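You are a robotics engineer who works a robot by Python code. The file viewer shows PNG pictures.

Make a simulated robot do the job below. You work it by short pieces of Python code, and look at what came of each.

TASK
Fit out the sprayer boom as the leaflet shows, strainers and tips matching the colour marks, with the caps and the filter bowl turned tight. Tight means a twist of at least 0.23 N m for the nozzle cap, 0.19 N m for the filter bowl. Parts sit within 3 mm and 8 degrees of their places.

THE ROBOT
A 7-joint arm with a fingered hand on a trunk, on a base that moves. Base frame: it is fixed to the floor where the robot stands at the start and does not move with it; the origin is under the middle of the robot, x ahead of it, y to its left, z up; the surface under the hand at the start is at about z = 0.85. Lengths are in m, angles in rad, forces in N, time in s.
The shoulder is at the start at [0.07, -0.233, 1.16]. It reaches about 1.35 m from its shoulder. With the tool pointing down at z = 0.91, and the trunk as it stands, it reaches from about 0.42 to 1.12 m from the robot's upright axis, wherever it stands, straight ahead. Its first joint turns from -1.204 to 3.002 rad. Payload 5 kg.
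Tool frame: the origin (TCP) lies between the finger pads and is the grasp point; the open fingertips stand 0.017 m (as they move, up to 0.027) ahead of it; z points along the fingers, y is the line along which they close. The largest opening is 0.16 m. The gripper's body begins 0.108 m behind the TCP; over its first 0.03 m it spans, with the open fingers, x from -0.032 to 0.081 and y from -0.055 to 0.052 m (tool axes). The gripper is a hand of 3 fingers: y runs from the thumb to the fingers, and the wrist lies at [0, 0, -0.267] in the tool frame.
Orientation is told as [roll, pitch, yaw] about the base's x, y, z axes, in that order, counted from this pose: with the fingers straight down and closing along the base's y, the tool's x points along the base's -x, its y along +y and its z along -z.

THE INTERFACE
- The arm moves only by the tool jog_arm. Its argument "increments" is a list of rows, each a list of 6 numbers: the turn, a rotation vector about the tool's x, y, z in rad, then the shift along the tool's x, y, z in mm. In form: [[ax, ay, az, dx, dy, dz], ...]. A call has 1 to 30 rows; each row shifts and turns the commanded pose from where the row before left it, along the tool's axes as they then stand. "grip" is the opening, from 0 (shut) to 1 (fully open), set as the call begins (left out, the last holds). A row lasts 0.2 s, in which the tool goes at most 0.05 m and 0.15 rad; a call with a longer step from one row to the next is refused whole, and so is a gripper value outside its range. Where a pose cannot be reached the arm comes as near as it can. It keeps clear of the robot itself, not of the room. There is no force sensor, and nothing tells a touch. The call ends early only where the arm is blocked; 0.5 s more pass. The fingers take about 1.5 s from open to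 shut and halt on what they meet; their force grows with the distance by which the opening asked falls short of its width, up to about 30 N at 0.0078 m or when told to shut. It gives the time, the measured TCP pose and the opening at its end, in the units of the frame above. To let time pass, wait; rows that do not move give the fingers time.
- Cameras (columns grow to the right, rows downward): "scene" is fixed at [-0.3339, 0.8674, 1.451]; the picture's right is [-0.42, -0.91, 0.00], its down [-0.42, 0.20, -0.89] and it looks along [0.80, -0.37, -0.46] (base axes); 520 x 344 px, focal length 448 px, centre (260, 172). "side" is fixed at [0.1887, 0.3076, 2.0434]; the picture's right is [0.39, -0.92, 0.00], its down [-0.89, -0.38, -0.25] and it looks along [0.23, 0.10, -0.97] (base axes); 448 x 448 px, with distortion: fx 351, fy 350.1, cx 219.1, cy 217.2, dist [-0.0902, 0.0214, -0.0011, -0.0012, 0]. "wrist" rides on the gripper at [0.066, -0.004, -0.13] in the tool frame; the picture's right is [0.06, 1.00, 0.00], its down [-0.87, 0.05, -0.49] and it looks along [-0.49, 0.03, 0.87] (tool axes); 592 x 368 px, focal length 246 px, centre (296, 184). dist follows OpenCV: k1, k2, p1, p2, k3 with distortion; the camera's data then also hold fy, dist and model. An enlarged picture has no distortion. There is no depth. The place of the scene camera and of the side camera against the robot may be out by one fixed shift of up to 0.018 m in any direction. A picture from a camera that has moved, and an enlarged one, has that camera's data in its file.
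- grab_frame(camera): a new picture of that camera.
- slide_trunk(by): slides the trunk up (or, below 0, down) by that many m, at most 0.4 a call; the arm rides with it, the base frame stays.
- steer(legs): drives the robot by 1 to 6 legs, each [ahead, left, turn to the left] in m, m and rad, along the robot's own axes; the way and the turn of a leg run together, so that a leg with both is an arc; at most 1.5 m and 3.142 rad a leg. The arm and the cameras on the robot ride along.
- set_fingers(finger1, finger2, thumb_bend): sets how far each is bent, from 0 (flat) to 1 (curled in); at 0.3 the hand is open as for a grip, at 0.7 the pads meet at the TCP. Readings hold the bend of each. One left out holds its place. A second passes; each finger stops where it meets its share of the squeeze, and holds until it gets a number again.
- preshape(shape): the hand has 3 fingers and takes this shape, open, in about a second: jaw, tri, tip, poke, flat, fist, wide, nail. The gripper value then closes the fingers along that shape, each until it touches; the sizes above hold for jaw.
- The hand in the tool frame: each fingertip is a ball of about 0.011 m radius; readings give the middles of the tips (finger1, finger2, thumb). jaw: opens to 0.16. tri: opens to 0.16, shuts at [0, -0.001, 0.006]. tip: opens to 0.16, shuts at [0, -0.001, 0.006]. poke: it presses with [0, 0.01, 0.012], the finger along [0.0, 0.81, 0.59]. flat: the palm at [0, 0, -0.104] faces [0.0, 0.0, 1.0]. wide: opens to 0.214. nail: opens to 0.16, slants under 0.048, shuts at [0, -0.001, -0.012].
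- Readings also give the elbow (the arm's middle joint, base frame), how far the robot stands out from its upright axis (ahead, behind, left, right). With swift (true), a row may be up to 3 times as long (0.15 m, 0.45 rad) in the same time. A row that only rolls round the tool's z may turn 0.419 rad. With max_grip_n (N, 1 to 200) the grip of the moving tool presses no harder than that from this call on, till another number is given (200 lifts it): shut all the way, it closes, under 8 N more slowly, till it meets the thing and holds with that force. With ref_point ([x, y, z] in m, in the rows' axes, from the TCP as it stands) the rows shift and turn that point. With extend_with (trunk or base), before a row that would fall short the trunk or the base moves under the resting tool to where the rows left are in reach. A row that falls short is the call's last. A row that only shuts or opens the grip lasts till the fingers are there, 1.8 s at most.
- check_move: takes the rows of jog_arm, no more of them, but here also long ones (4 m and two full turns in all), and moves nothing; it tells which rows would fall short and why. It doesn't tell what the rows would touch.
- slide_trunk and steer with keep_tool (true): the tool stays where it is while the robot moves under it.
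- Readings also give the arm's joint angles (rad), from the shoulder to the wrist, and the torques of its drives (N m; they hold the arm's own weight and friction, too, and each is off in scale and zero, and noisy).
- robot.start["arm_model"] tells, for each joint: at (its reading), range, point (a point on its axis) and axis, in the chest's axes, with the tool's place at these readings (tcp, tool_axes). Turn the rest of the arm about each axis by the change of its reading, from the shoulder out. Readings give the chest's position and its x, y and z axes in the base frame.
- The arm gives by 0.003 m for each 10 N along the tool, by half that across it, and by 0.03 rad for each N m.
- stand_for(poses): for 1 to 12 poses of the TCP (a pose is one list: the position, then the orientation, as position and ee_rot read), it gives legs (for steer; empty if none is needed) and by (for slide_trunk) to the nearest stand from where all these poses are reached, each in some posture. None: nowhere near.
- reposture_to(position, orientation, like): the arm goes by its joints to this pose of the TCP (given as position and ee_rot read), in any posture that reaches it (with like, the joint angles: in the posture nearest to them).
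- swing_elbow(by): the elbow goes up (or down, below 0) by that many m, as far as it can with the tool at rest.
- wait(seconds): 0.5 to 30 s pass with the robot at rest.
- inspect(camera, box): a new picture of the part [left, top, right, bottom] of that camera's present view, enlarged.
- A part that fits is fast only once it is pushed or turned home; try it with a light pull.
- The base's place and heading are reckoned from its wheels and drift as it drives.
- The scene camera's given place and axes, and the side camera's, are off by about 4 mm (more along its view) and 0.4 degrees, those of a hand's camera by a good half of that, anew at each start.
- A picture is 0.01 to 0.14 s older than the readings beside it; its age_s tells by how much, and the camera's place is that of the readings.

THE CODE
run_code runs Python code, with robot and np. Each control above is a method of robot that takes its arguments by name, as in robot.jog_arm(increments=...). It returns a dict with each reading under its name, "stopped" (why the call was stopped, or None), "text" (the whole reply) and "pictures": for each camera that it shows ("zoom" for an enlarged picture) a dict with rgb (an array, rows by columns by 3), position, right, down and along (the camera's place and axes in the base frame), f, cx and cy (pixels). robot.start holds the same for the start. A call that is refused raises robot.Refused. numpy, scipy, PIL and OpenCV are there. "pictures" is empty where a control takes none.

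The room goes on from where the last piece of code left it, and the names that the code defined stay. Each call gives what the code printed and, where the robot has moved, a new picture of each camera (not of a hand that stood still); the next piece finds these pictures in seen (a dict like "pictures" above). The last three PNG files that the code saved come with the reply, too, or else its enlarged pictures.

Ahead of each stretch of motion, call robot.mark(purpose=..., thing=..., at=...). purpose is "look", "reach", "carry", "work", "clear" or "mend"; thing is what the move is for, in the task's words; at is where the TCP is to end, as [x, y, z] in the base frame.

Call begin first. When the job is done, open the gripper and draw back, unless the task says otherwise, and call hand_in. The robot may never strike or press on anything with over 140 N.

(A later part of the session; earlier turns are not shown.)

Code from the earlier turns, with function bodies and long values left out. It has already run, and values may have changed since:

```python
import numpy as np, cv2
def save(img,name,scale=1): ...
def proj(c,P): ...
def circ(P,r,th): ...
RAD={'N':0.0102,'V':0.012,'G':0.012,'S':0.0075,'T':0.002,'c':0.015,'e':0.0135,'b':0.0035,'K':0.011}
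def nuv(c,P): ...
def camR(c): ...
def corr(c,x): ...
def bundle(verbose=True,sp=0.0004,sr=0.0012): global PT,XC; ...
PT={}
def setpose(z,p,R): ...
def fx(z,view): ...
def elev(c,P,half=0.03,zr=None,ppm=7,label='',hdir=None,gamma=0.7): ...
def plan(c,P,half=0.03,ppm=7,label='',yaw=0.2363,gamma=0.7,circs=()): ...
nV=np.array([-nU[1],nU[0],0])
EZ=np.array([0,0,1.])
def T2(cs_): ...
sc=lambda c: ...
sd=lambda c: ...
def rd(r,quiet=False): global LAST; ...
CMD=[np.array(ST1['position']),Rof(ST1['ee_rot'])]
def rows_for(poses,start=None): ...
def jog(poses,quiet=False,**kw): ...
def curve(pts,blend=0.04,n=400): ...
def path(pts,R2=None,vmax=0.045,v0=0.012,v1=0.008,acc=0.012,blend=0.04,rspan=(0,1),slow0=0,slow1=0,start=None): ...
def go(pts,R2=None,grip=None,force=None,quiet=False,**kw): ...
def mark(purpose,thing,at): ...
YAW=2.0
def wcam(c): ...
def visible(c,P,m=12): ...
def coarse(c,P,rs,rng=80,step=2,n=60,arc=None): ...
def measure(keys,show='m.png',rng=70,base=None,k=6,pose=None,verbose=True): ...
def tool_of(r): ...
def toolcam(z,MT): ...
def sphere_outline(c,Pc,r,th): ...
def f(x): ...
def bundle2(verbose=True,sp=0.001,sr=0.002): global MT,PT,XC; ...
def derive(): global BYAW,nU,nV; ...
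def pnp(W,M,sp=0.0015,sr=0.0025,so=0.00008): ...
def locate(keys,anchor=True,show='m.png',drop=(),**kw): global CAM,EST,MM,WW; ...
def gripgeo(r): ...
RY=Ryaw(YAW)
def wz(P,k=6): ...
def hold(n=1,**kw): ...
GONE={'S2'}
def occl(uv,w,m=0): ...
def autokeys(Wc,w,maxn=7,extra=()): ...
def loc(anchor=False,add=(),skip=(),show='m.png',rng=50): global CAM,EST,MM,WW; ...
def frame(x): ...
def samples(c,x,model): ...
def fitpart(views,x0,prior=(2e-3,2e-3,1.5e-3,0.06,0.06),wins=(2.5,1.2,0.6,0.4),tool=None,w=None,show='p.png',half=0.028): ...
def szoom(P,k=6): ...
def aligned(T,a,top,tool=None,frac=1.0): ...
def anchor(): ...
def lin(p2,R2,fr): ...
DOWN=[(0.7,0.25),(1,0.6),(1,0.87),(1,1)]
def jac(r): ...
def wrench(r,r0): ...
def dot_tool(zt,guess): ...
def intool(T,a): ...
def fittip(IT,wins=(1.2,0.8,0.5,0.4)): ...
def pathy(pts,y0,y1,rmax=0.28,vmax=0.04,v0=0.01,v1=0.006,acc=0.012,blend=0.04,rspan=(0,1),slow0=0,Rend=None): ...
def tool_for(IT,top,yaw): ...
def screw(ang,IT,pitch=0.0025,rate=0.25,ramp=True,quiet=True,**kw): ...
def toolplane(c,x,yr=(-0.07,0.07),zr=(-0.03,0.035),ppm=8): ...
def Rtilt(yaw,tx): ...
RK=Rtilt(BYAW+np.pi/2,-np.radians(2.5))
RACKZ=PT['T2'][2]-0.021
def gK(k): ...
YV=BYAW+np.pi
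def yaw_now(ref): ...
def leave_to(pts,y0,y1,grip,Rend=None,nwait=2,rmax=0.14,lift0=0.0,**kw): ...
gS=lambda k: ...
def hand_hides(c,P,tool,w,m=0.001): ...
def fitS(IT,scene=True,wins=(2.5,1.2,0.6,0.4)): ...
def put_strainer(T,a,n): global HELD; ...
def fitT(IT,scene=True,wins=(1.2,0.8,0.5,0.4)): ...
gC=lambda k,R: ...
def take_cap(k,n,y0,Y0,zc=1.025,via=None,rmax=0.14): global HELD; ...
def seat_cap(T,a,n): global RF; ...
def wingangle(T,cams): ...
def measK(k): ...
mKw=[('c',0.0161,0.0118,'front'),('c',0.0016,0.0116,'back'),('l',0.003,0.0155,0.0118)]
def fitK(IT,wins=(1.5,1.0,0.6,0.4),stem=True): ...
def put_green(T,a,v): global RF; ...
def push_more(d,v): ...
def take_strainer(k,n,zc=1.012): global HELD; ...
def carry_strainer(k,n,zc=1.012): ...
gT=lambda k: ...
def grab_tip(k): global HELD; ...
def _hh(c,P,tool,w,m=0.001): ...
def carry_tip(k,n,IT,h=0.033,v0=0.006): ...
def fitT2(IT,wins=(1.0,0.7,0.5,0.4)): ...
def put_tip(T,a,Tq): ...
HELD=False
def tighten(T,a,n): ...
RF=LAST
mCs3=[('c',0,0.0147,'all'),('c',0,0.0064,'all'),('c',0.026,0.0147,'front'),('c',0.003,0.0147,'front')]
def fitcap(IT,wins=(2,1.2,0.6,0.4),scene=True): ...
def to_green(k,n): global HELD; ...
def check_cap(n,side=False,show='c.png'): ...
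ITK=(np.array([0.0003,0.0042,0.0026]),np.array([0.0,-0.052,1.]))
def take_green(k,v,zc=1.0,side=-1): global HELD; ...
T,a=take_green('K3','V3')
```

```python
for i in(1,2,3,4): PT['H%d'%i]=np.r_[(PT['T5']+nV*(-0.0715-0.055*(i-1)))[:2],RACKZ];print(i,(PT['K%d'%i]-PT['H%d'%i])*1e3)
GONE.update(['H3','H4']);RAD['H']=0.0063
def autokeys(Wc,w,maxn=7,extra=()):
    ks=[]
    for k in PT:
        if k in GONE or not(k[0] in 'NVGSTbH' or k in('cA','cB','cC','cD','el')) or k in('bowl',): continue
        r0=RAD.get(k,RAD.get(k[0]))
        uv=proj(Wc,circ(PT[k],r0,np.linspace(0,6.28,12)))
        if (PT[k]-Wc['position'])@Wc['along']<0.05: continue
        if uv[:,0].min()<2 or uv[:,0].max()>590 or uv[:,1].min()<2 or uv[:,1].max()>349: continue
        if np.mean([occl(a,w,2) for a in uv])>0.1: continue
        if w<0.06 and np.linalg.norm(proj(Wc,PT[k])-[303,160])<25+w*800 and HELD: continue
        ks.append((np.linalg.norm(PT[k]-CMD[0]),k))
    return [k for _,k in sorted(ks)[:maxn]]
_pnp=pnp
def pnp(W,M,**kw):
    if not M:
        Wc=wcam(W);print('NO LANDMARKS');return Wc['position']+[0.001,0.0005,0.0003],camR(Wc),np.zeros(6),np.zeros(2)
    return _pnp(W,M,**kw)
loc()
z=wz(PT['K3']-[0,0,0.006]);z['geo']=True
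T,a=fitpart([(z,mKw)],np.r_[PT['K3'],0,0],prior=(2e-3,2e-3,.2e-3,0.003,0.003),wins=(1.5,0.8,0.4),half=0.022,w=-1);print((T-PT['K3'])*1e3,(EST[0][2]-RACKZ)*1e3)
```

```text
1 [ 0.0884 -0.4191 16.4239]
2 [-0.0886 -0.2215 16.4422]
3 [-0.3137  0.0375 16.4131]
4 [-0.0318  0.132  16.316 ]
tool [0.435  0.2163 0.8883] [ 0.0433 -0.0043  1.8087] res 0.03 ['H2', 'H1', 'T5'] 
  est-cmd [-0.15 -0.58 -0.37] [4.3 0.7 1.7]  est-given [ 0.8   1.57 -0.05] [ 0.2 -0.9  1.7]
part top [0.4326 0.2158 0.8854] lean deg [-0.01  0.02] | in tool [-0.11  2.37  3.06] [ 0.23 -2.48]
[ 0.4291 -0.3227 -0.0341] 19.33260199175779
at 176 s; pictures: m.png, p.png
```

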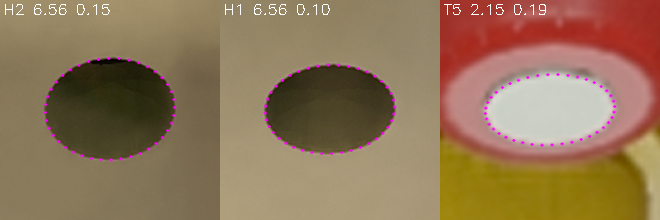

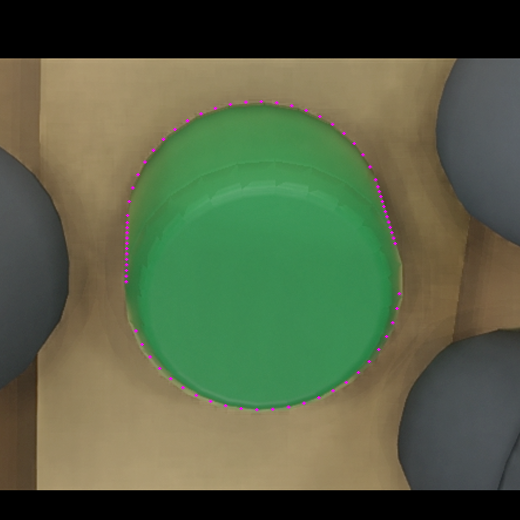

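```python
RAD['H']=0.00655
def carry_green(k,v,zc=1.0,side=-1):
    global HELD
    r0=LAST;r=hold(1,grip=0,max_grip_n=15);HELD=True;GONE.add(k);print('F',wrench(r,r0))
    assert 0.010<r['width']<0.018
    t,Rt=tool_for(ITK,PT[v]+[0,0,0.035],YV);p=CMD[0]
    mark('carry','green check valve',t)
    r=leave_to([np.r_[p[:2],zc],np.r_[(t+side*nV*0.05)[:2],zc],np.r_[t[:2],zc-0.005],t],BYAW+np.pi/2,YV,None,nwait=0,v0=0.005,slow0=0.008,blend=[0.075,0.04,0.025],rspan=(0.1,0.8),Rend=Rt,vmax=0.045)
    GONE.discard('H'+k[1])
    loc();T,a=fitK(ITK);print('stem end-V',(T+0.028*a-PT[v])*1e3)
    return T,a
T,a=carry_green('K3','V3')
```

```text
t 177.3 pos [0.4342, 0.2149, 0.8873] rot [0.043, -0.003, 1.807] w 0.0156 stopped None
   err [-1.  -1.9 -1.4] [ 3.1  0.1 -0. ] q [2.217, 0.806, -2.143, 2.398, -1.201, 0.272, -0.035] tau [33.7, -12.5, 16.45, -2.0, -0.09, -0.08, 0.03]
   tips [[0.0153, 0.0152, 0.0066], [-0.0155, 0.0154, 0.0058], [0.0001, -0.0186, 0.0038]] [0.68, 0.67, 0.66] chest [-0.1257, 0.2996, 1.1568]
F [-0.0144  0.125   0.558 ]
t 181.4 pos [0.6008, 0.3093, 0.951] rot [0.054, 0.003, -2.904] w 0.0151 stopped None
   err [-1.6 -2.9 -1.2] [-1.2 -3.4  1.4] q [2.248, 0.546, -2.194, 1.969, -1.194, 0.414, -1.801] tau [42.99, -7.41, 17.96, -5.38, -0.24, -0.15, 0.08]
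   tips [[0.0153, 0.0152, 0.0066], [-0.0155, 0.0154, 0.0058], [0.0001, -0.0186, 0.0038]] [0.68, 0.67, 0.66] chest [-0.1253, 0.3005, 1.1582]
tool [0.6017 0.3119 0.9521] [ 0.0514  0.0028 -2.9056] res 0.31 ['H2', 'V4', 'N4', 'H3', 'H1'] 
  est-cmd [-0.75 -0.27 -0.1 ] [ 1.2 -2.6 -0.2]  est-given [1.05 1.92 0.77] [ 2.6  2.1 -1.5]
part top [0.6027 0.3082 0.9497] lean deg [-0.41  0.31] | in tool [0.12 3.77 2.63] [-0.49 -3.34]
stem end-V [-1.2143  0.2657  6.8507]
at 181 s; pictures: scene, wrist, side, m.png, p.png
```

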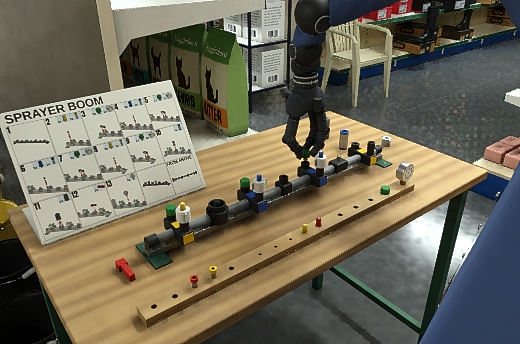

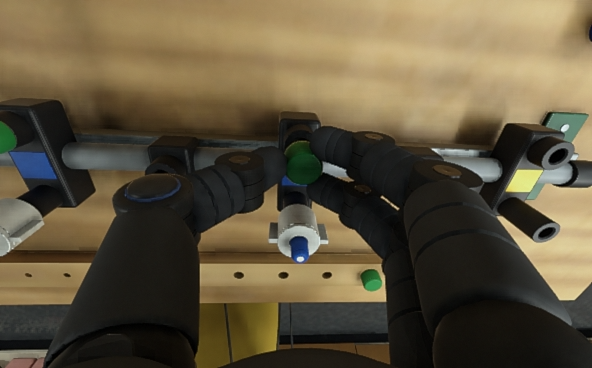

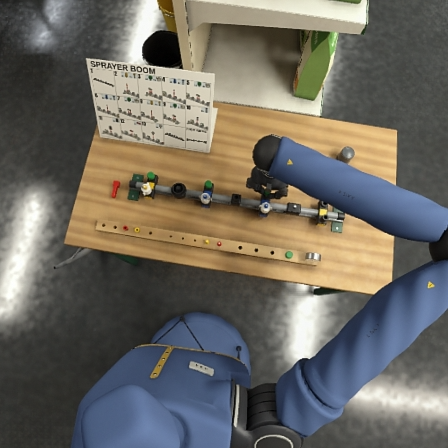

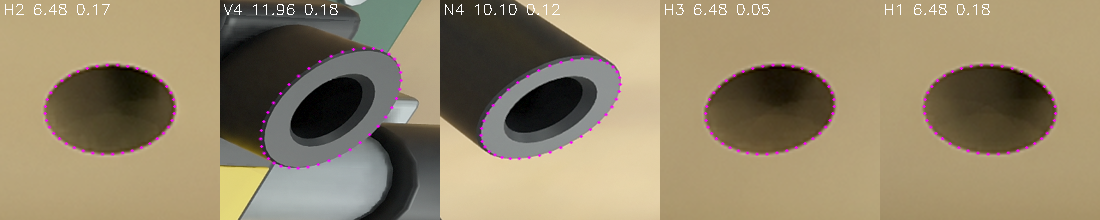

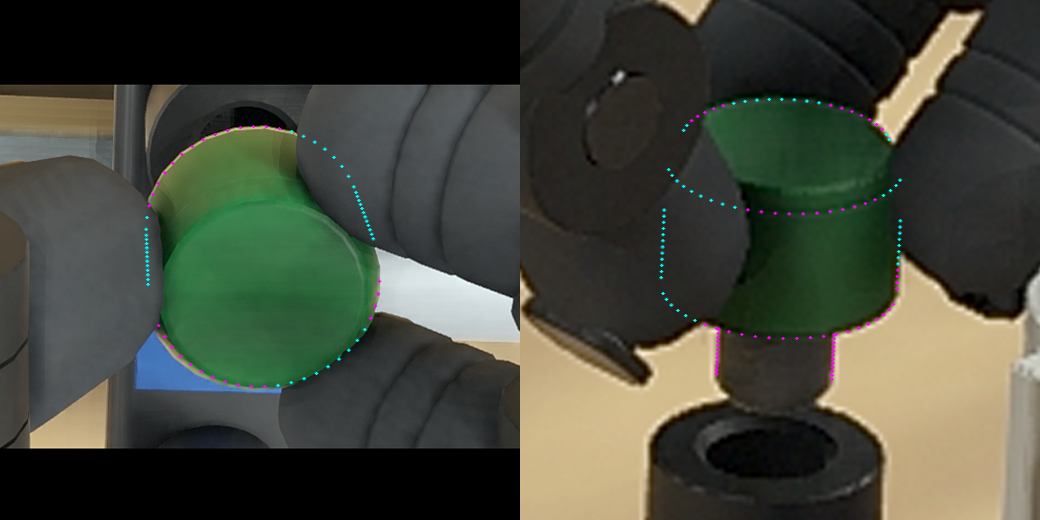

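```python
def put_green(T,a,v):
    global RF
    IT=intool(T,a);anchor();RF=LAST
    p1,R1=aligned(T,a,PT[v]+[0,0,0.0161+0.008],frac=0.3)
    p1=p1-(R1@IT[1])*[1,1,0]*0.024
    r=jog(lin(p1,R1,[(0.9,0.1),(1,0.35),(1,0.7),(1,1)]),True)
    F=wrench(r,RF);print('F',F)
    loc(show=None);T,a=fitK(IT,stem=False);b=(T+0.0161*a-PT[v])*1e3;print('bottom-V',b)
    assert np.linalg.norm(F)<6 and b[2]<10.5
    anchor();mark('work','green check valve',EST[0]-[0,0,b[2]/1e3])
    p1=CMD[0]-[0,0,b[2]/1e3+0.008]-np.r_[b[:2],0]*0.0005
    r=jog(lin(p1,CMD[1],[(1,0.22),(1,0.45),(1,0.65),(1,0.8),(1,0.92),(1,1)]),True,max_grip_n=30)
    print('F',wrench(r,RF))
    loc(show=None);T,a=fitK((IT[0]-[0,0,0.0012],IT[1]),stem=False);b=(T+0.0161*a-PT[v])*1e3;print('bottom-V',b)
    save(elev(szoom(T),PT[v],half=0.03,zr=(0.895,0.95),ppm=9),'b.png')
put_green(T,a,'V3')
```

```text
F [-0.5229 -0.1701 -2.2557]
tool [0.6036 0.3122 0.9425] [ 0.0514  0.004  -2.905 ] res 0.36 ['H2', 'V4', 'H3', 'H1', 'N4'] 
  est-cmd [0.77 0.44 1.19] [1.9 0.9 0.6]  est-given [1.4  0.8  0.55] [ 1.9  1.1 -2.1]
part top [0.6048 0.3082 0.9405] lean deg [-2.39  0.62] | in tool [0.23 4.08 2.21] [-2.41 -4.1 ]
bottom-V [0.389  0.2683 9.6351]
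F [ -1.7544   2.4772 -19.9314]
tool [0.603  0.3131 0.9314] [ 0.0532  0.0044 -2.9034] res 0.09 ['H2', 'H3', 'H1', 'N4'] 
  est-cmd [-0.45  1.03  6.51] [-1.7 -0.8  1.6]  est-given [0.61 1.22 0.23] [0.1 1.9 2. ]
part top [0.6043 0.3086 0.9311] lean deg [-0.74  0.79] | in tool [0.23 4.64 0.56] [-0.78 -3.99]
bottom-V [0.324  0.7565 0.1861]
at 184 s; pictures: scene, wrist, side, p.png, b.png
```

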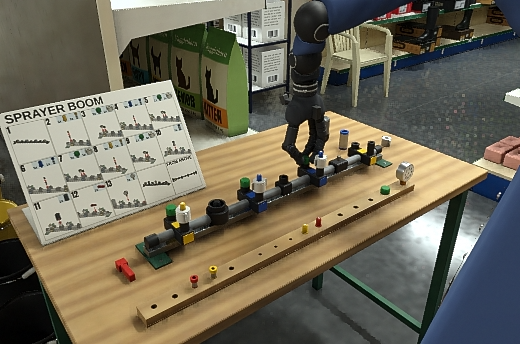

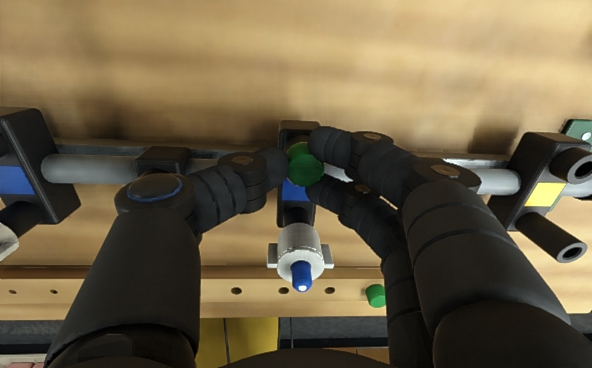

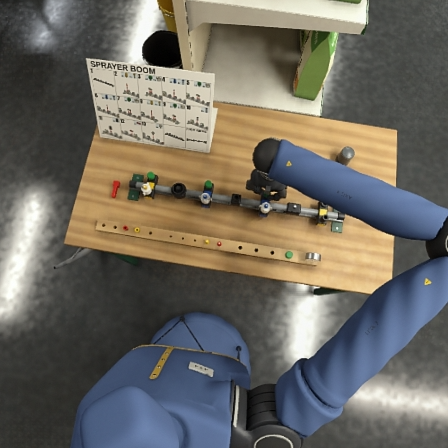

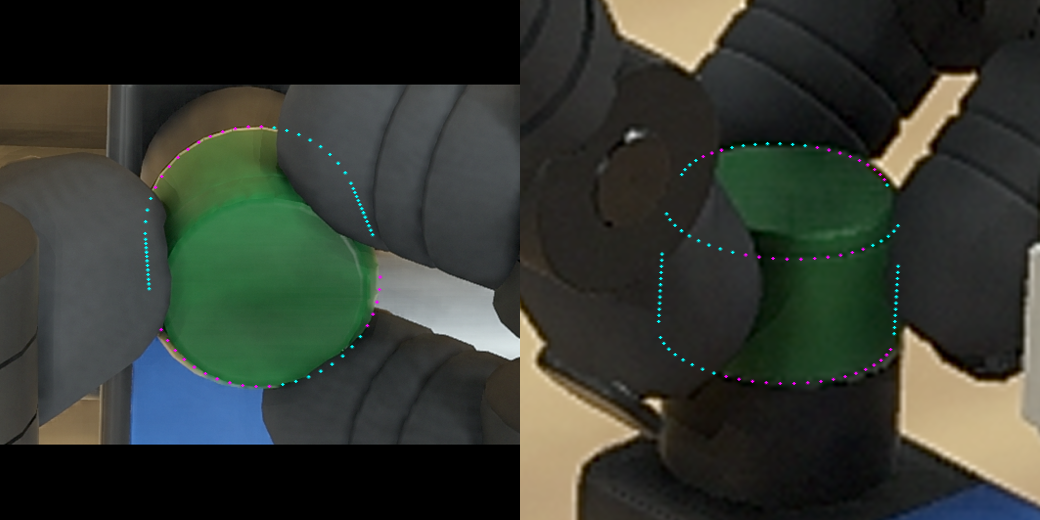

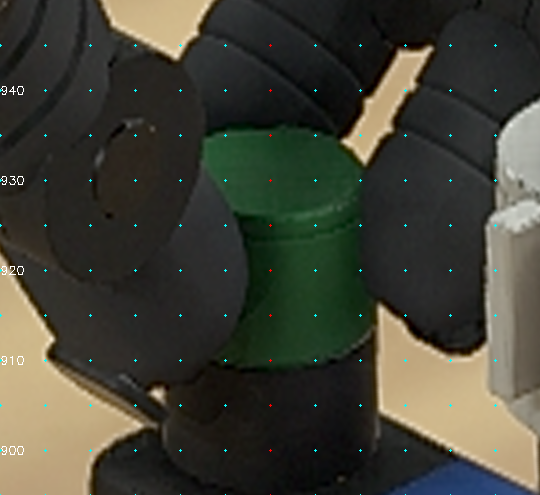

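```python
GONE.add('V3')
g=gS('S4');p=CMD[0]
mark('reach','yellow strainer',g)
r=leave_to([np.r_[p[:2],1.025],np.r_[g[:2],1.01],g+[0,0,0.024]],YV,YAW,0.17,blend=[0.03,0.07],rspan=(0.18,0.9),lift0=0.006,vmax=0.048)
HELD=False
loc(add=['S4'])
save(elev(szoom(PT['V3']),PT['V3'],half=0.04,zr=(0.89,0.96),ppm=8),'b.png')
```

```text
t 188.2 pos [0.3279, 0.6669, 0.9141] rot [-0.004, 0.002, 2.005] w 0.0273 stopped None
   err [-0.1 -1.4 -3.2] [-0.1 -4.5  5. ] q [2.044, -0.033, -1.787, 1.927, -1.189, 0.36, 0.236] tau [42.84, 8.32, 19.1, -4.4, -0.07, -0.09, 0.07]
   tips [[0.0152, 0.0239, 0.0055], [-0.0143, 0.0242, 0.0077], [-0.0002, -0.0267, 0.0054]] [0.63, 0.63, 0.63] chest [-0.1266, 0.3042, 1.1598]
tool [0.3281 0.6662 0.9155] [0.0001 0.0003 2.0068] res 0.01 ['S4', 'S3'] 
  est-cmd [ 0.03 -2.07 -1.77] [-0.3 -0.   6.8]  est-given [0.94 1.22 0.99] [ 0.8 -0.2 -0.4]
at 188 s; pictures: scene, wrist, side, m.png, b.png
```

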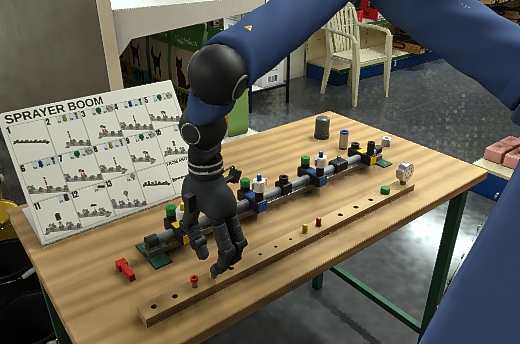

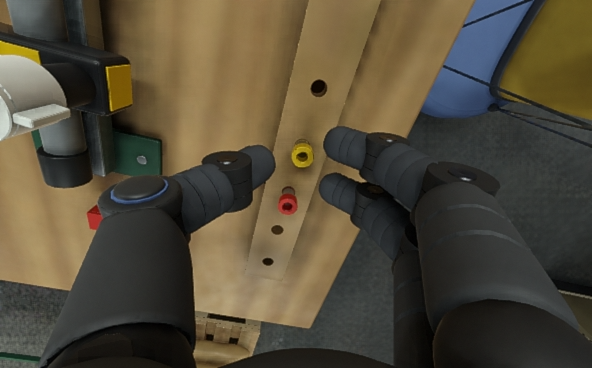

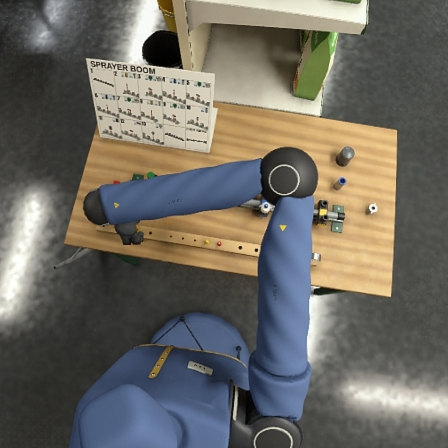

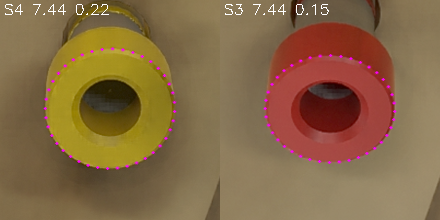

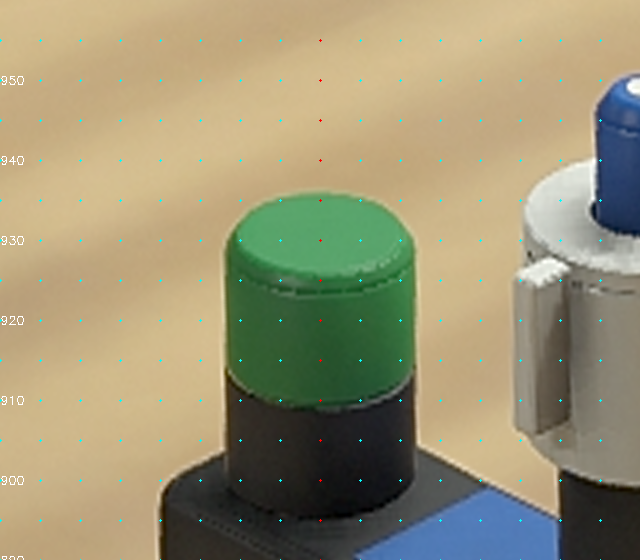

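```python
def grab_strainer(k):
    global HELD
    g=gS(k)-RY@[0,0.0004,0];anchor()
    r=jog(lin(g,RY,DOWN),True,grip=0.11)
    loc(show=None,add=[k]);e=EST[1].T@(PT[k]-EST[0])*1e3;print('part in tool',e)
    assert np.abs(e-[0,4.7,2.5]).max()<1.8
    r0=LAST;r=hold(1,grip=0,max_grip_n=6);HELD=True;GONE.add(k);print('F',wrench(r,r0))
    ft=np.array(r['fingertips']);assert (ft[0,1]+ft[1,1])/2-ft[2,1]>0.0205
grab_strainer('S4')
GONE.discard('b3');GONE.discard('b4')
T,a=carry_strainer('S4','N4',zc=1.018)
```

```text
tool [0.3284 0.6685 0.8936] [ 0.0003 -0.0024  2.0004] res 0.07 ['S4', 'S3'] 
  est-cmd [0.01 0.08 0.32] [2.1 1.2 0.4]  est-given [0.29 0.42 0.3 ] [ 0.7 -0.1  2.7]
part in tool [0.0696 4.7447 2.817 ]
t 190.6 pos [0.3273, 0.6686, 0.8934] rot [0.0, 0.001, 1.998] w 0.0001 stopped None
   err [-1.1  0.2  0.1] [-0.9 -0.4 -2. ] q [2.018, -0.044, -1.805, 1.923, -1.18, 0.328, 0.244] tau [41.83, 7.68, 18.6, -3.93, -0.07, -0.11, 0.02]
   tips [[0.0153, 0.0099, 0.0055], [-0.0149, 0.0108, 0.0057], [-0.0002, -0.0122, 0.0046]] [0.7, 0.7, 0.7] chest [-0.1265, 0.3041, 1.1598]
F [ 0.2022  0.1437 -1.9931]
t 195.4 pos [0.5949, 0.1005, 0.9876] rot [0.042, 0.011, 1.99] w 0.0001 stopped None
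   err [-5.9 -2.1  2. ] [ -6.3  -0.6 -10.1] q [2.45, 0.874, -2.363, 2.035, -1.325, 0.456, -0.74] tau [34.18, -21.03, 18.37, -5.43, -0.19, -0.1, 0.08]
   tips [[0.0153, 0.0099, 0.0055], [-0.0149, 0.0108, 0.0057], [0.0001, -0.0106, 0.0056]] [0.7, 0.7, 0.7] chest [-0.1262, 0.2993, 1.1598]
tool [0.5976 0.102  0.987 ] [0.0438 0.0101 1.992 ] res 0.19 ['V4', 'b3', 'b4', 'H2', 'G', 'H1', 'T5'] 
  est-cmd [-3.21 -0.57  1.39] [-6.2  1.3 -8.2]  est-given [2.87 0.2  0.16] [-0.6  1.7 -0.1]
part top [0.5917 0.0995 0.9846] lean deg [-0.9  -0.04] | in tool [-0.16  6.31  2.69] [-0.91 -1.67]
end-N [-5.0759 -0.9854  9.7827]
at 195 s; pictures: scene, wrist, side, m.png, p.png
```

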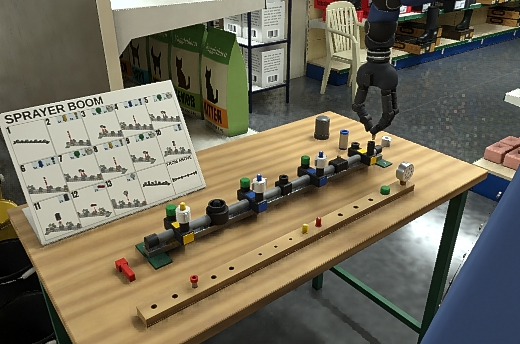

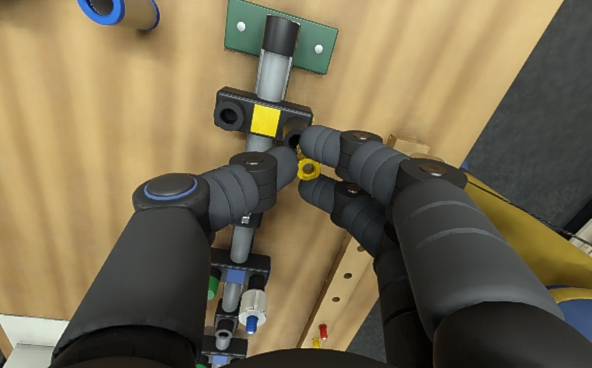

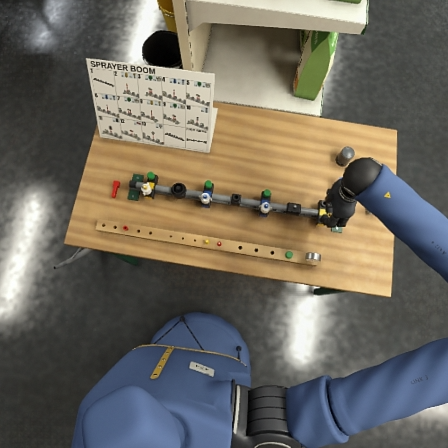

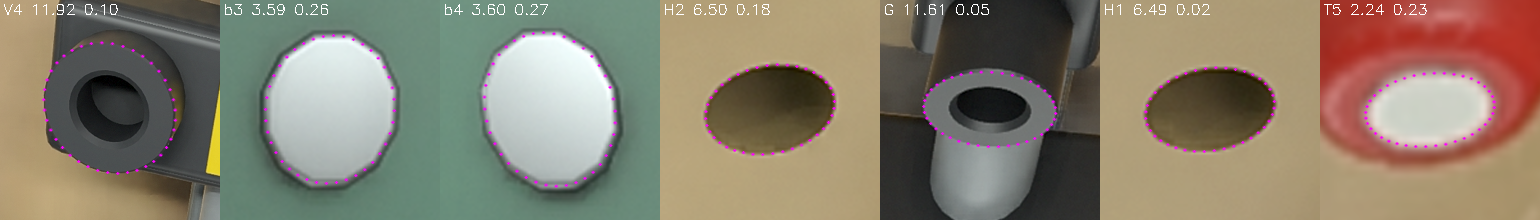

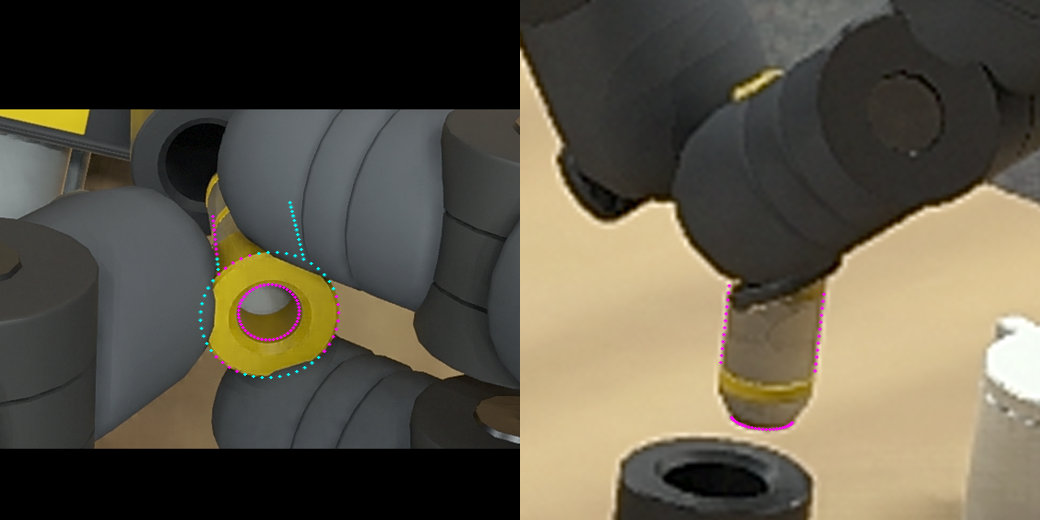

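```python
print(T,a,PT['N4'])
IT=intool(T,a);print(IT)
loc();T,a=fitS(IT)
print(T,a)
```

```text
[0.5917 0.0995 0.9846] [-0.0157 -0.0008 -0.9999] [0.5962 0.1005 0.9388]
(array([-0.0002,  0.0063,  0.0027]), array([-0.0158, -0.0291,  0.9995]))
tool [0.5976 0.102  0.987 ] [0.0438 0.0101 1.992 ] res 0.19 ['V4', 'b3', 'b4', 'H2', 'G', 'H1', 'T5'] 
  est-cmd [-3.21 -0.57  1.39] [-6.2  1.3 -8.2]  est-given [2.87 0.2  0.16] [-0.6  1.7 -0.1]
part top [0.5917 0.0995 0.9846] lean deg [-1.18  0.16] | in tool [-0.15  6.32  2.68] [-1.21 -1.5 ]
[0.5917 0.0995 0.9846] [-0.0205  0.0028 -0.9998]
at 195 s; pictures: m.png, p.png
```

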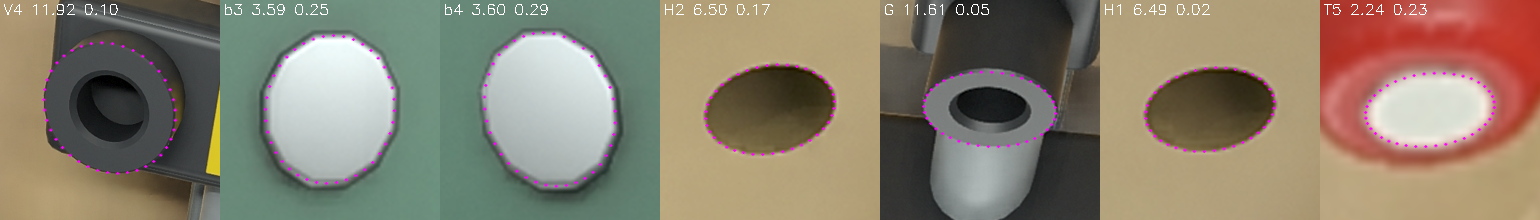

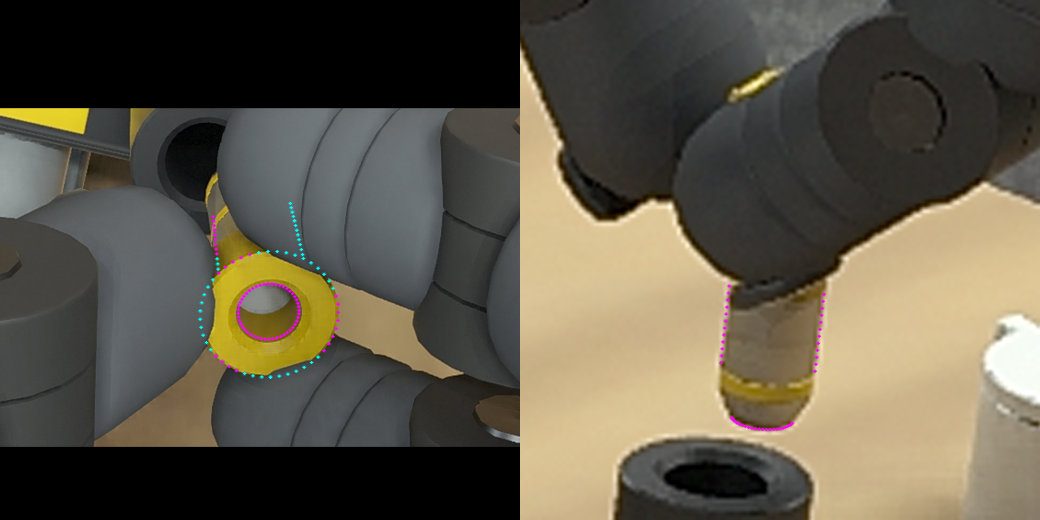

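```python
intool0=intool(T,a);anchor()
mark('carry','yellow strainer',PT['N4']+[0,0,0.02])
p1,R1=aligned(T,a,PT['N4']+[0,0,0.036+0.002],frac=0.6)
r=jog(lin(p1,R1,[(0.5,0.15),(0.9,0.55),(1,1)]),True)
loc(show=None);T,a=fitS(intool0,wins=(1.5,0.8,0.4));e=(T+0.036*a-PT['N4'])*1e3;print('end-N',e)
if np.hypot(*e[:2])<1.6:
    intool0=intool(T,a);F=put_strainer(T,a,'N4')
```

```text
tool [0.6027 0.1034 0.979 ] [0.0318 0.0097 1.9918] res 0.18 ['V4', 'b3', 'b4', 'H2', 'G', 'H1', 'T5'] 
  est-cmd [ 0.64  0.39 -0.21] [ 7.   1.5 -0. ]  est-given [ 1.89  0.49 -0.03] [-0.3  3.1  0.3]
part top [0.5975 0.1    0.9788] lean deg [0.88 0.15] | in tool [0.94 6.11 0.44] [-0.33 -2.68]
end-N [ 1.8894 -0.3604  4.0309]
at 197 s; pictures: scene, wrist, side, p.png
```

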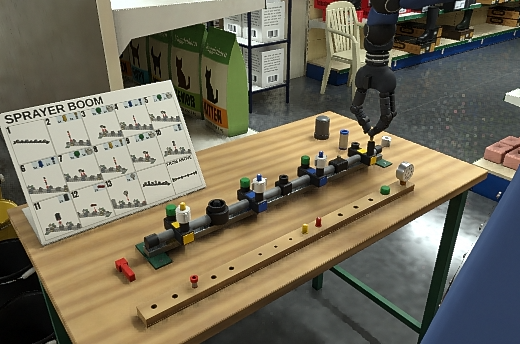

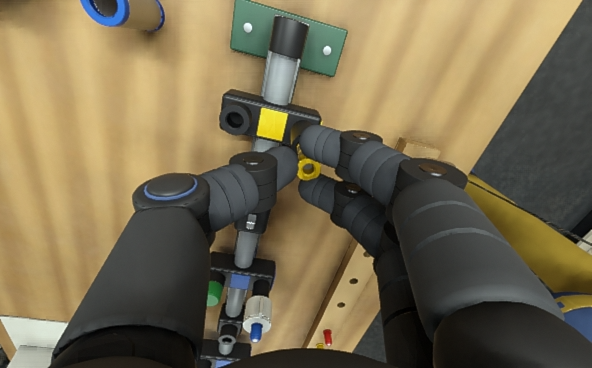

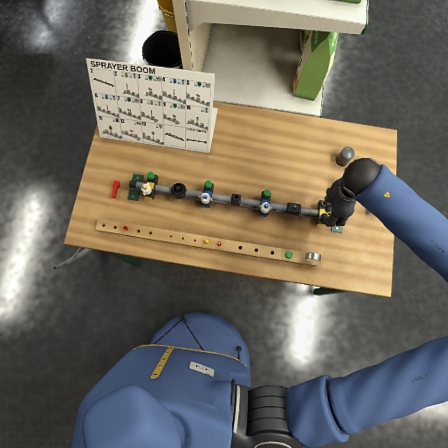

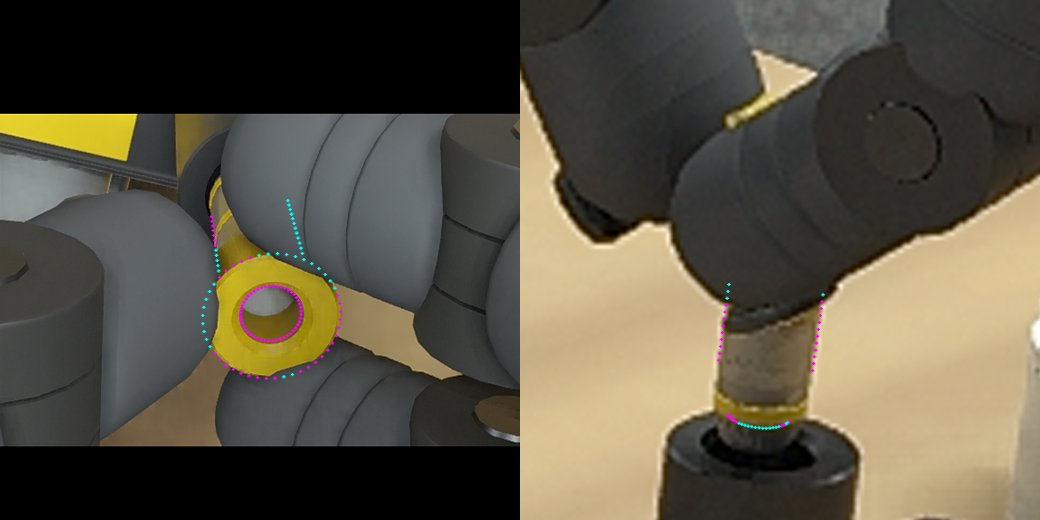

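```python
T=EST[0]+EST[1]@intool0[0];a=EST[1]@intool0[1];print((T+0.036*a-PT['N4'])*1e3,a)
T=T+[0.0004,0,0];intool0=intool(T,a)
F=put_strainer(T,a,'N4')
save(elev(szoom(PT['N4']+[0,0,0.01]),PT['N4'],half=0.03,zr=(0.92,0.98),ppm=9),'b.png')
```

```text
[0.2851 0.6967 1.7826] [-0.0098  0.0081 -0.9999]
F [-0.0215 -0.3217 -0.4266] w 0.0001 [[0.0153, 0.0099, 0.0055], [-0.0149, 0.0108, 0.0057], [0.0001, -0.0106, 0.0056]]
tool [0.6002 0.1022 0.9607] [0.0223 0.0144 1.991 ] res 0.04 ['V4', 'b3', 'b4', 'H2', 'H1'] 
  est-cmd [-1.58 -0.7   0.4 ] [ 4.5 -4.7 -0.7]  est-given [ 1.39  0.58 -0.02] [ 1.1  0.6 -0.6]
top-N [-1.4872 -0.7536 19.3649]
at 198 s; pictures: scene, wrist, side, b.png
```

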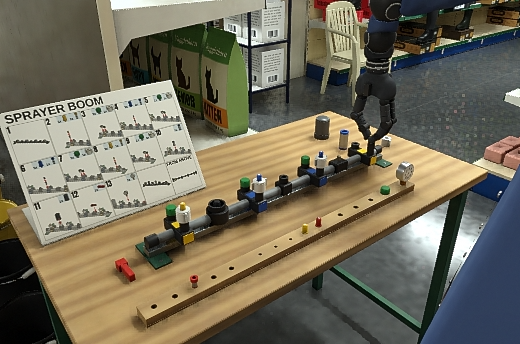

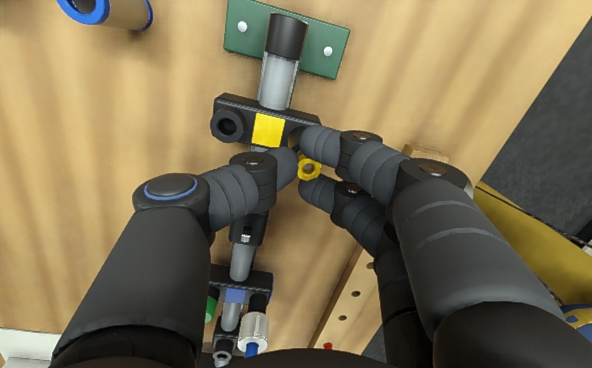

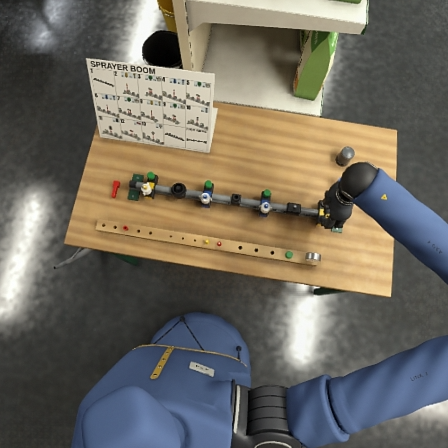

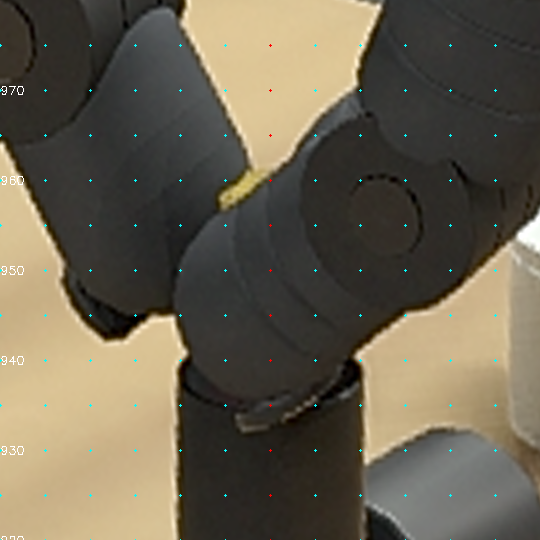

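```python
g=gT('T4');p=CMD[0];print(g,p)
mark('reach','yellow tip',g)
r=leave_to([p+[0,0,0.04],np.r_[g[:2],1.0],g+[0,0,0.024]],YAW,YAW,0.13,blend=[0.025,0.06],nwait=3,vmax=0.048)
HELD=False;GONE.add('N4');loc(add=['T4'])
print('tip in tool',EST[1].T@(PT['T4']-EST[0])*1e3)
save(elev(szoom(PT['N4']),PT['N4'],half=0.03,zr=(0.92,0.98),ppm=9),'b.png')
```

```text
[0.3835 0.4263 0.8894] [0.6017 0.1029 0.9603]
t 202.8 pos [0.381, 0.423, 0.9142] rot [0.001, 0.002, 2.004] w 0.022 stopped None
   err [-2.5 -3.3  0.8] [-2.2  0.1  4. ] q [2.21, 0.361, -2.012, 2.304, -1.04, 0.316, 0.152] tau [38.39, -1.51, 15.53, -4.13, -0.08, -0.15, 0.03]
   tips [[0.0154, 0.0213, 0.0056], [-0.0149, 0.021, 0.0057], [0.0002, -0.0227, 0.0055]] [0.65, 0.65, 0.64] chest [-0.1252, 0.3011, 1.16]
tool [0.382  0.4241 0.9136] [0.0021 0.0042 2.004 ] res 0.01 ['T4', 'T5'] 
  est-cmd [-1.43 -2.15  0.15] [-4.6  0.1  4. ]  est-given [1.16 1.09 0.85] [ 0.6 -0.3  0. ]
tip in tool [-9.2477 -2.2762 23.5036]
at 203 s; pictures: scene, wrist, side, m.png, b.png
```

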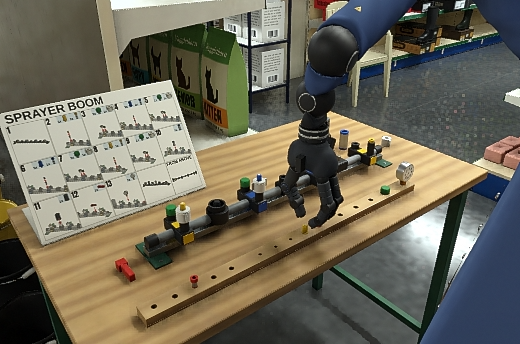

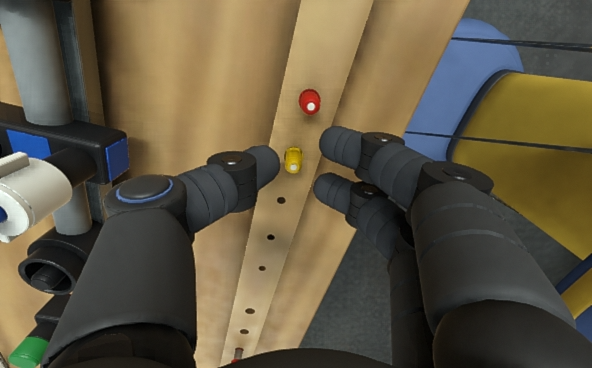

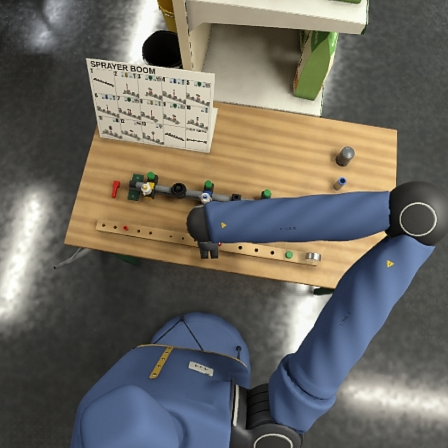

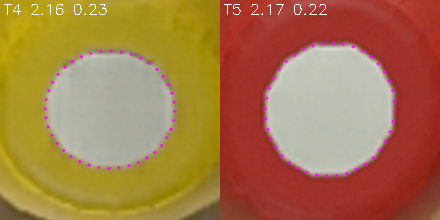

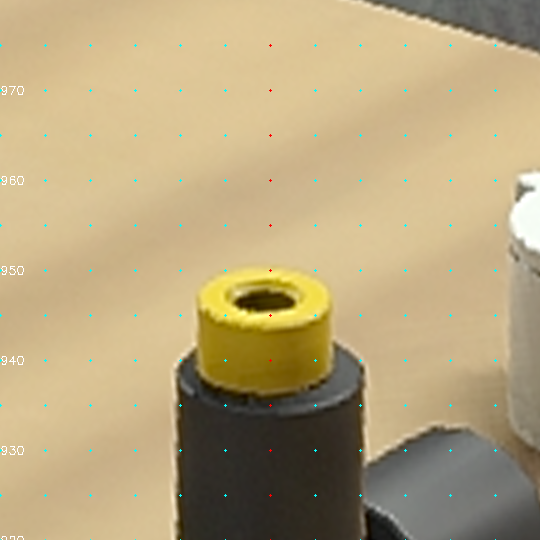

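```python
k='T4';g=gT(k)+RY@np.array([-0.0004,-0.0007,0]);anchor();r0=LAST
r=jog(lin(g,RY,DOWN),True);print('F',wrench(r,r0))
loc(add=['T4'],show=None);e=EST[1].T@(PT[k]-EST[0])*1e3;print('part in tool',e,'h',(EST[0][2]-RACKZ)*1e3)
save(wz(PT[k],4)['rgb'],'b.png')
```

```text
F [-0.118  -0.589   1.8615]
tool [0.3833 0.4279 0.889 ] [-0.0033 -0.003   1.9957] res 0.02 ['T4', 'T5'] 
  est-cmd [-0.62  1.02 -0.43] [ 4.1 -1.7 -4.3]  est-given [0.54 0.38 0.3 ] [ 0.1 -0.2 -0.9]
part in tool [-6.2162  0.5832 -1.0088] h 19.97828562539439
at 204 s; pictures: scene, wrist, side, b.png
```

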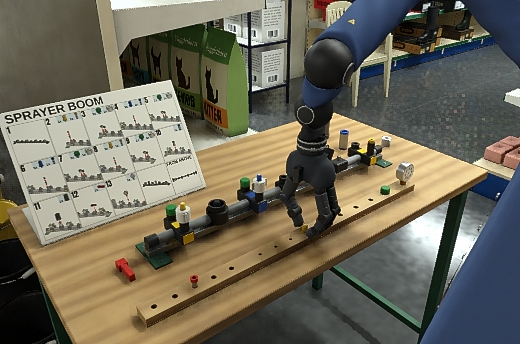

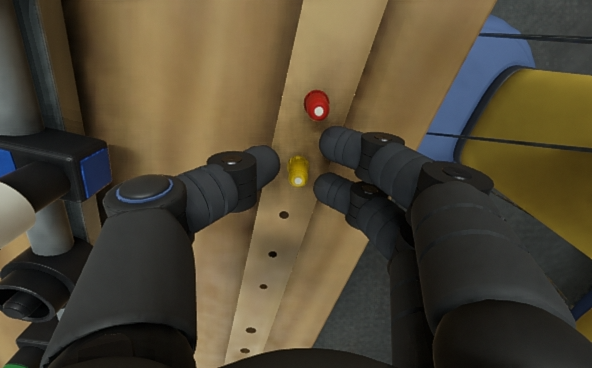

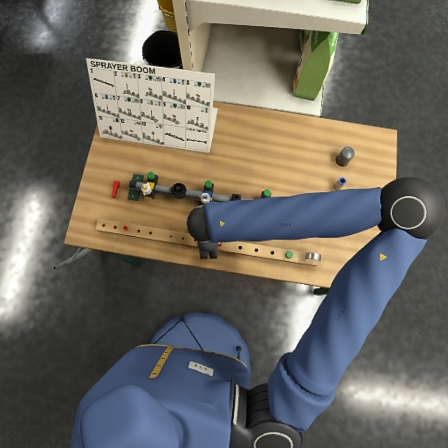

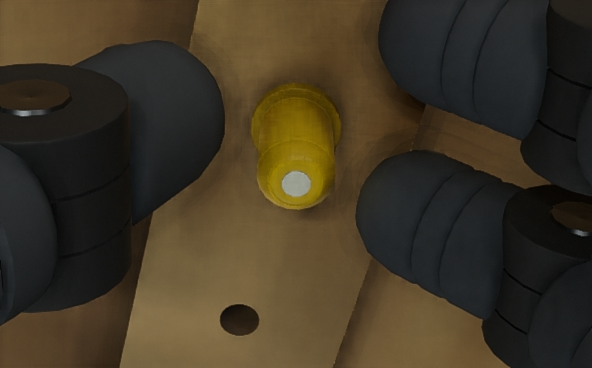

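```python
anchor()
r=jog([(CMD[0]+RY@np.array([0.0012,-0.0002,-0.0006]),CMD[1])],True)
loc(add=['T4'],show=None);e=EST[1].T@(PT[k]-EST[0])*1e3;print('part in tool',e,'h',(EST[0][2]-RACKZ)*1e3)
if np.abs(e[:2]-[-7.5,0.7]).max()<1.0 and EST[0][2]-RACKZ>0.0201:
    r0=LAST;r=rd(robot.set_fingers(finger2=0.686,thumb_bend=0.690));HELD=True;GONE.add(k);print('F',wrench(r,r0))
    loc(show=None)
    T,a=fitT((e/1e3,EZ),scene=False);print('moved',(T-PT[k])*1e3)
```

```text
tool [0.3845 0.4273 0.889 ] [-0.0037 -0.0029  1.9961] res 0.02 ['T4', 'T5'] 
  est-cmd [ 0.49  0.33 -0.61] [ 0.1 -0.4  0.4]  est-given [ 0.27 -0.02  0.29] [-0.1 -0.1 -0.9]
part in tool [-7.3134  1.3702 -1.0203] h 19.967045803917614
at 204 s; pictures: scene, wrist, side, 1005_zoom.png, 1006_zoom.png
```

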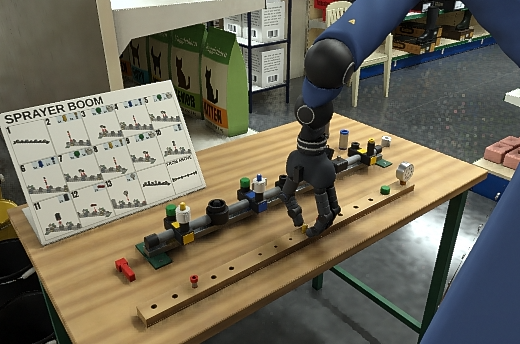

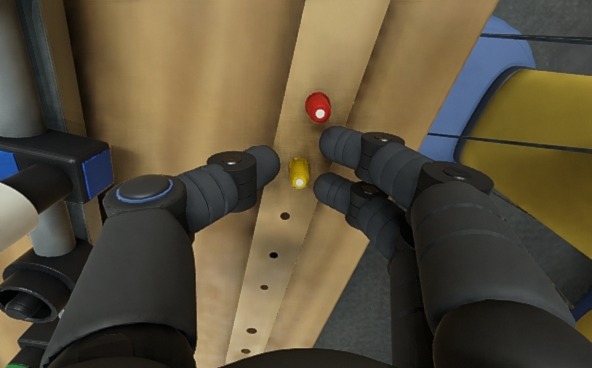

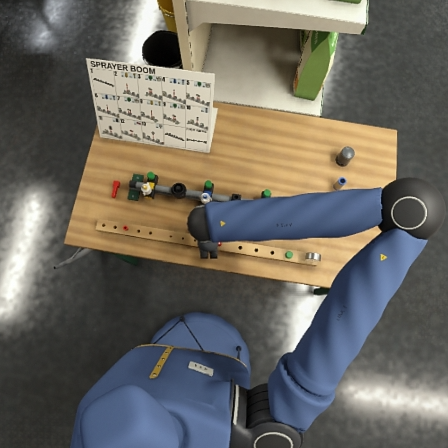

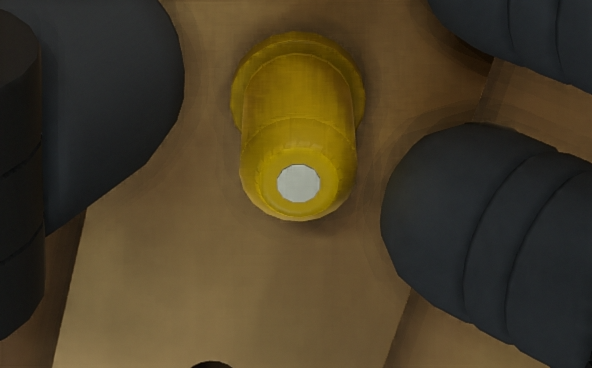

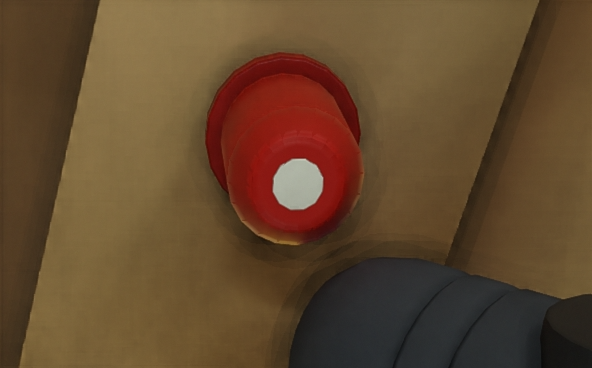

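```python
r=jog([(CMD[0]+[0,0,0.0006],CMD[1])],True)
loc(add=['T4'],show=None);e=EST[1].T@(PT[k]-EST[0])*1e3;print('part in tool',e,'h',(EST[0][2]-RACKZ)*1e3)
if np.abs(e[:2]-[-7.5,0.7]).max()<1.1 and EST[0][2]-RACKZ>0.0201:
    r0=LAST;r=rd(robot.set_fingers(finger2=0.686,thumb_bend=0.690));HELD=True;GONE.add(k);print('F',wrench(r,r0))
    loc(show=None)
    T,a=fitT((e/1e3,EZ),scene=False);print('moved',(T-PT[k])*1e3)
```

```text
tool [0.3849 0.4269 0.8899] [-0.0046 -0.0029  1.9963] res 0.03 ['T4', 'T5'] 
  est-cmd [ 0.88  0.02 -0.31] [ 0.5 -1.3  0.6]  est-given [1.42 0.25 0.49] [ 0.1 -0.4 -1.1]
part in tool [-7.7601  1.5979 -0.1219] h 20.866813317179545
t 205.9 pos [0.3849, 0.4265, 0.8895] rot [-0.007, -0.003, 1.995] w 0.0241 stopped None
   err [ 0.9 -0.4 -0.7] [ 1.5 -3.4 -0.7] q [2.176, 0.351, -2.035, 2.3, -1.026, 0.265, 0.159] tau [39.22, -1.02, 15.7, -3.28, -0.11, -0.08, 0.07]
   tips [[0.0154, 0.0213, 0.0056], [-0.0149, 0.0149, 0.0067], [0.0007, -0.0144, 0.0046]] [0.65, 0.68, 0.68] chest [-0.1257, 0.3012, 1.1592]
F [ 0.1255  0.2311 -0.3044]
tool [0.3847 0.427  0.8892] [-0.0045 -0.0029  1.9973] res 0.0 ['T5'] 
  est-cmd [ 0.68  0.07 -0.98] [ 0.4 -1.2  1.6]  est-given [ 1.23  0.31 -0.18] [ 0.1 -0.4 -0.1]
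part top [0.3804 0.4336 0.8893] lean deg [ 0.23 -0.06] | in tool [-7.84  1.2  -0.11] [0.32 0.08]
moved [ 0.1271  0.2898 -0.6754]
at 206 s; pictures: scene, wrist, side, p.png
```

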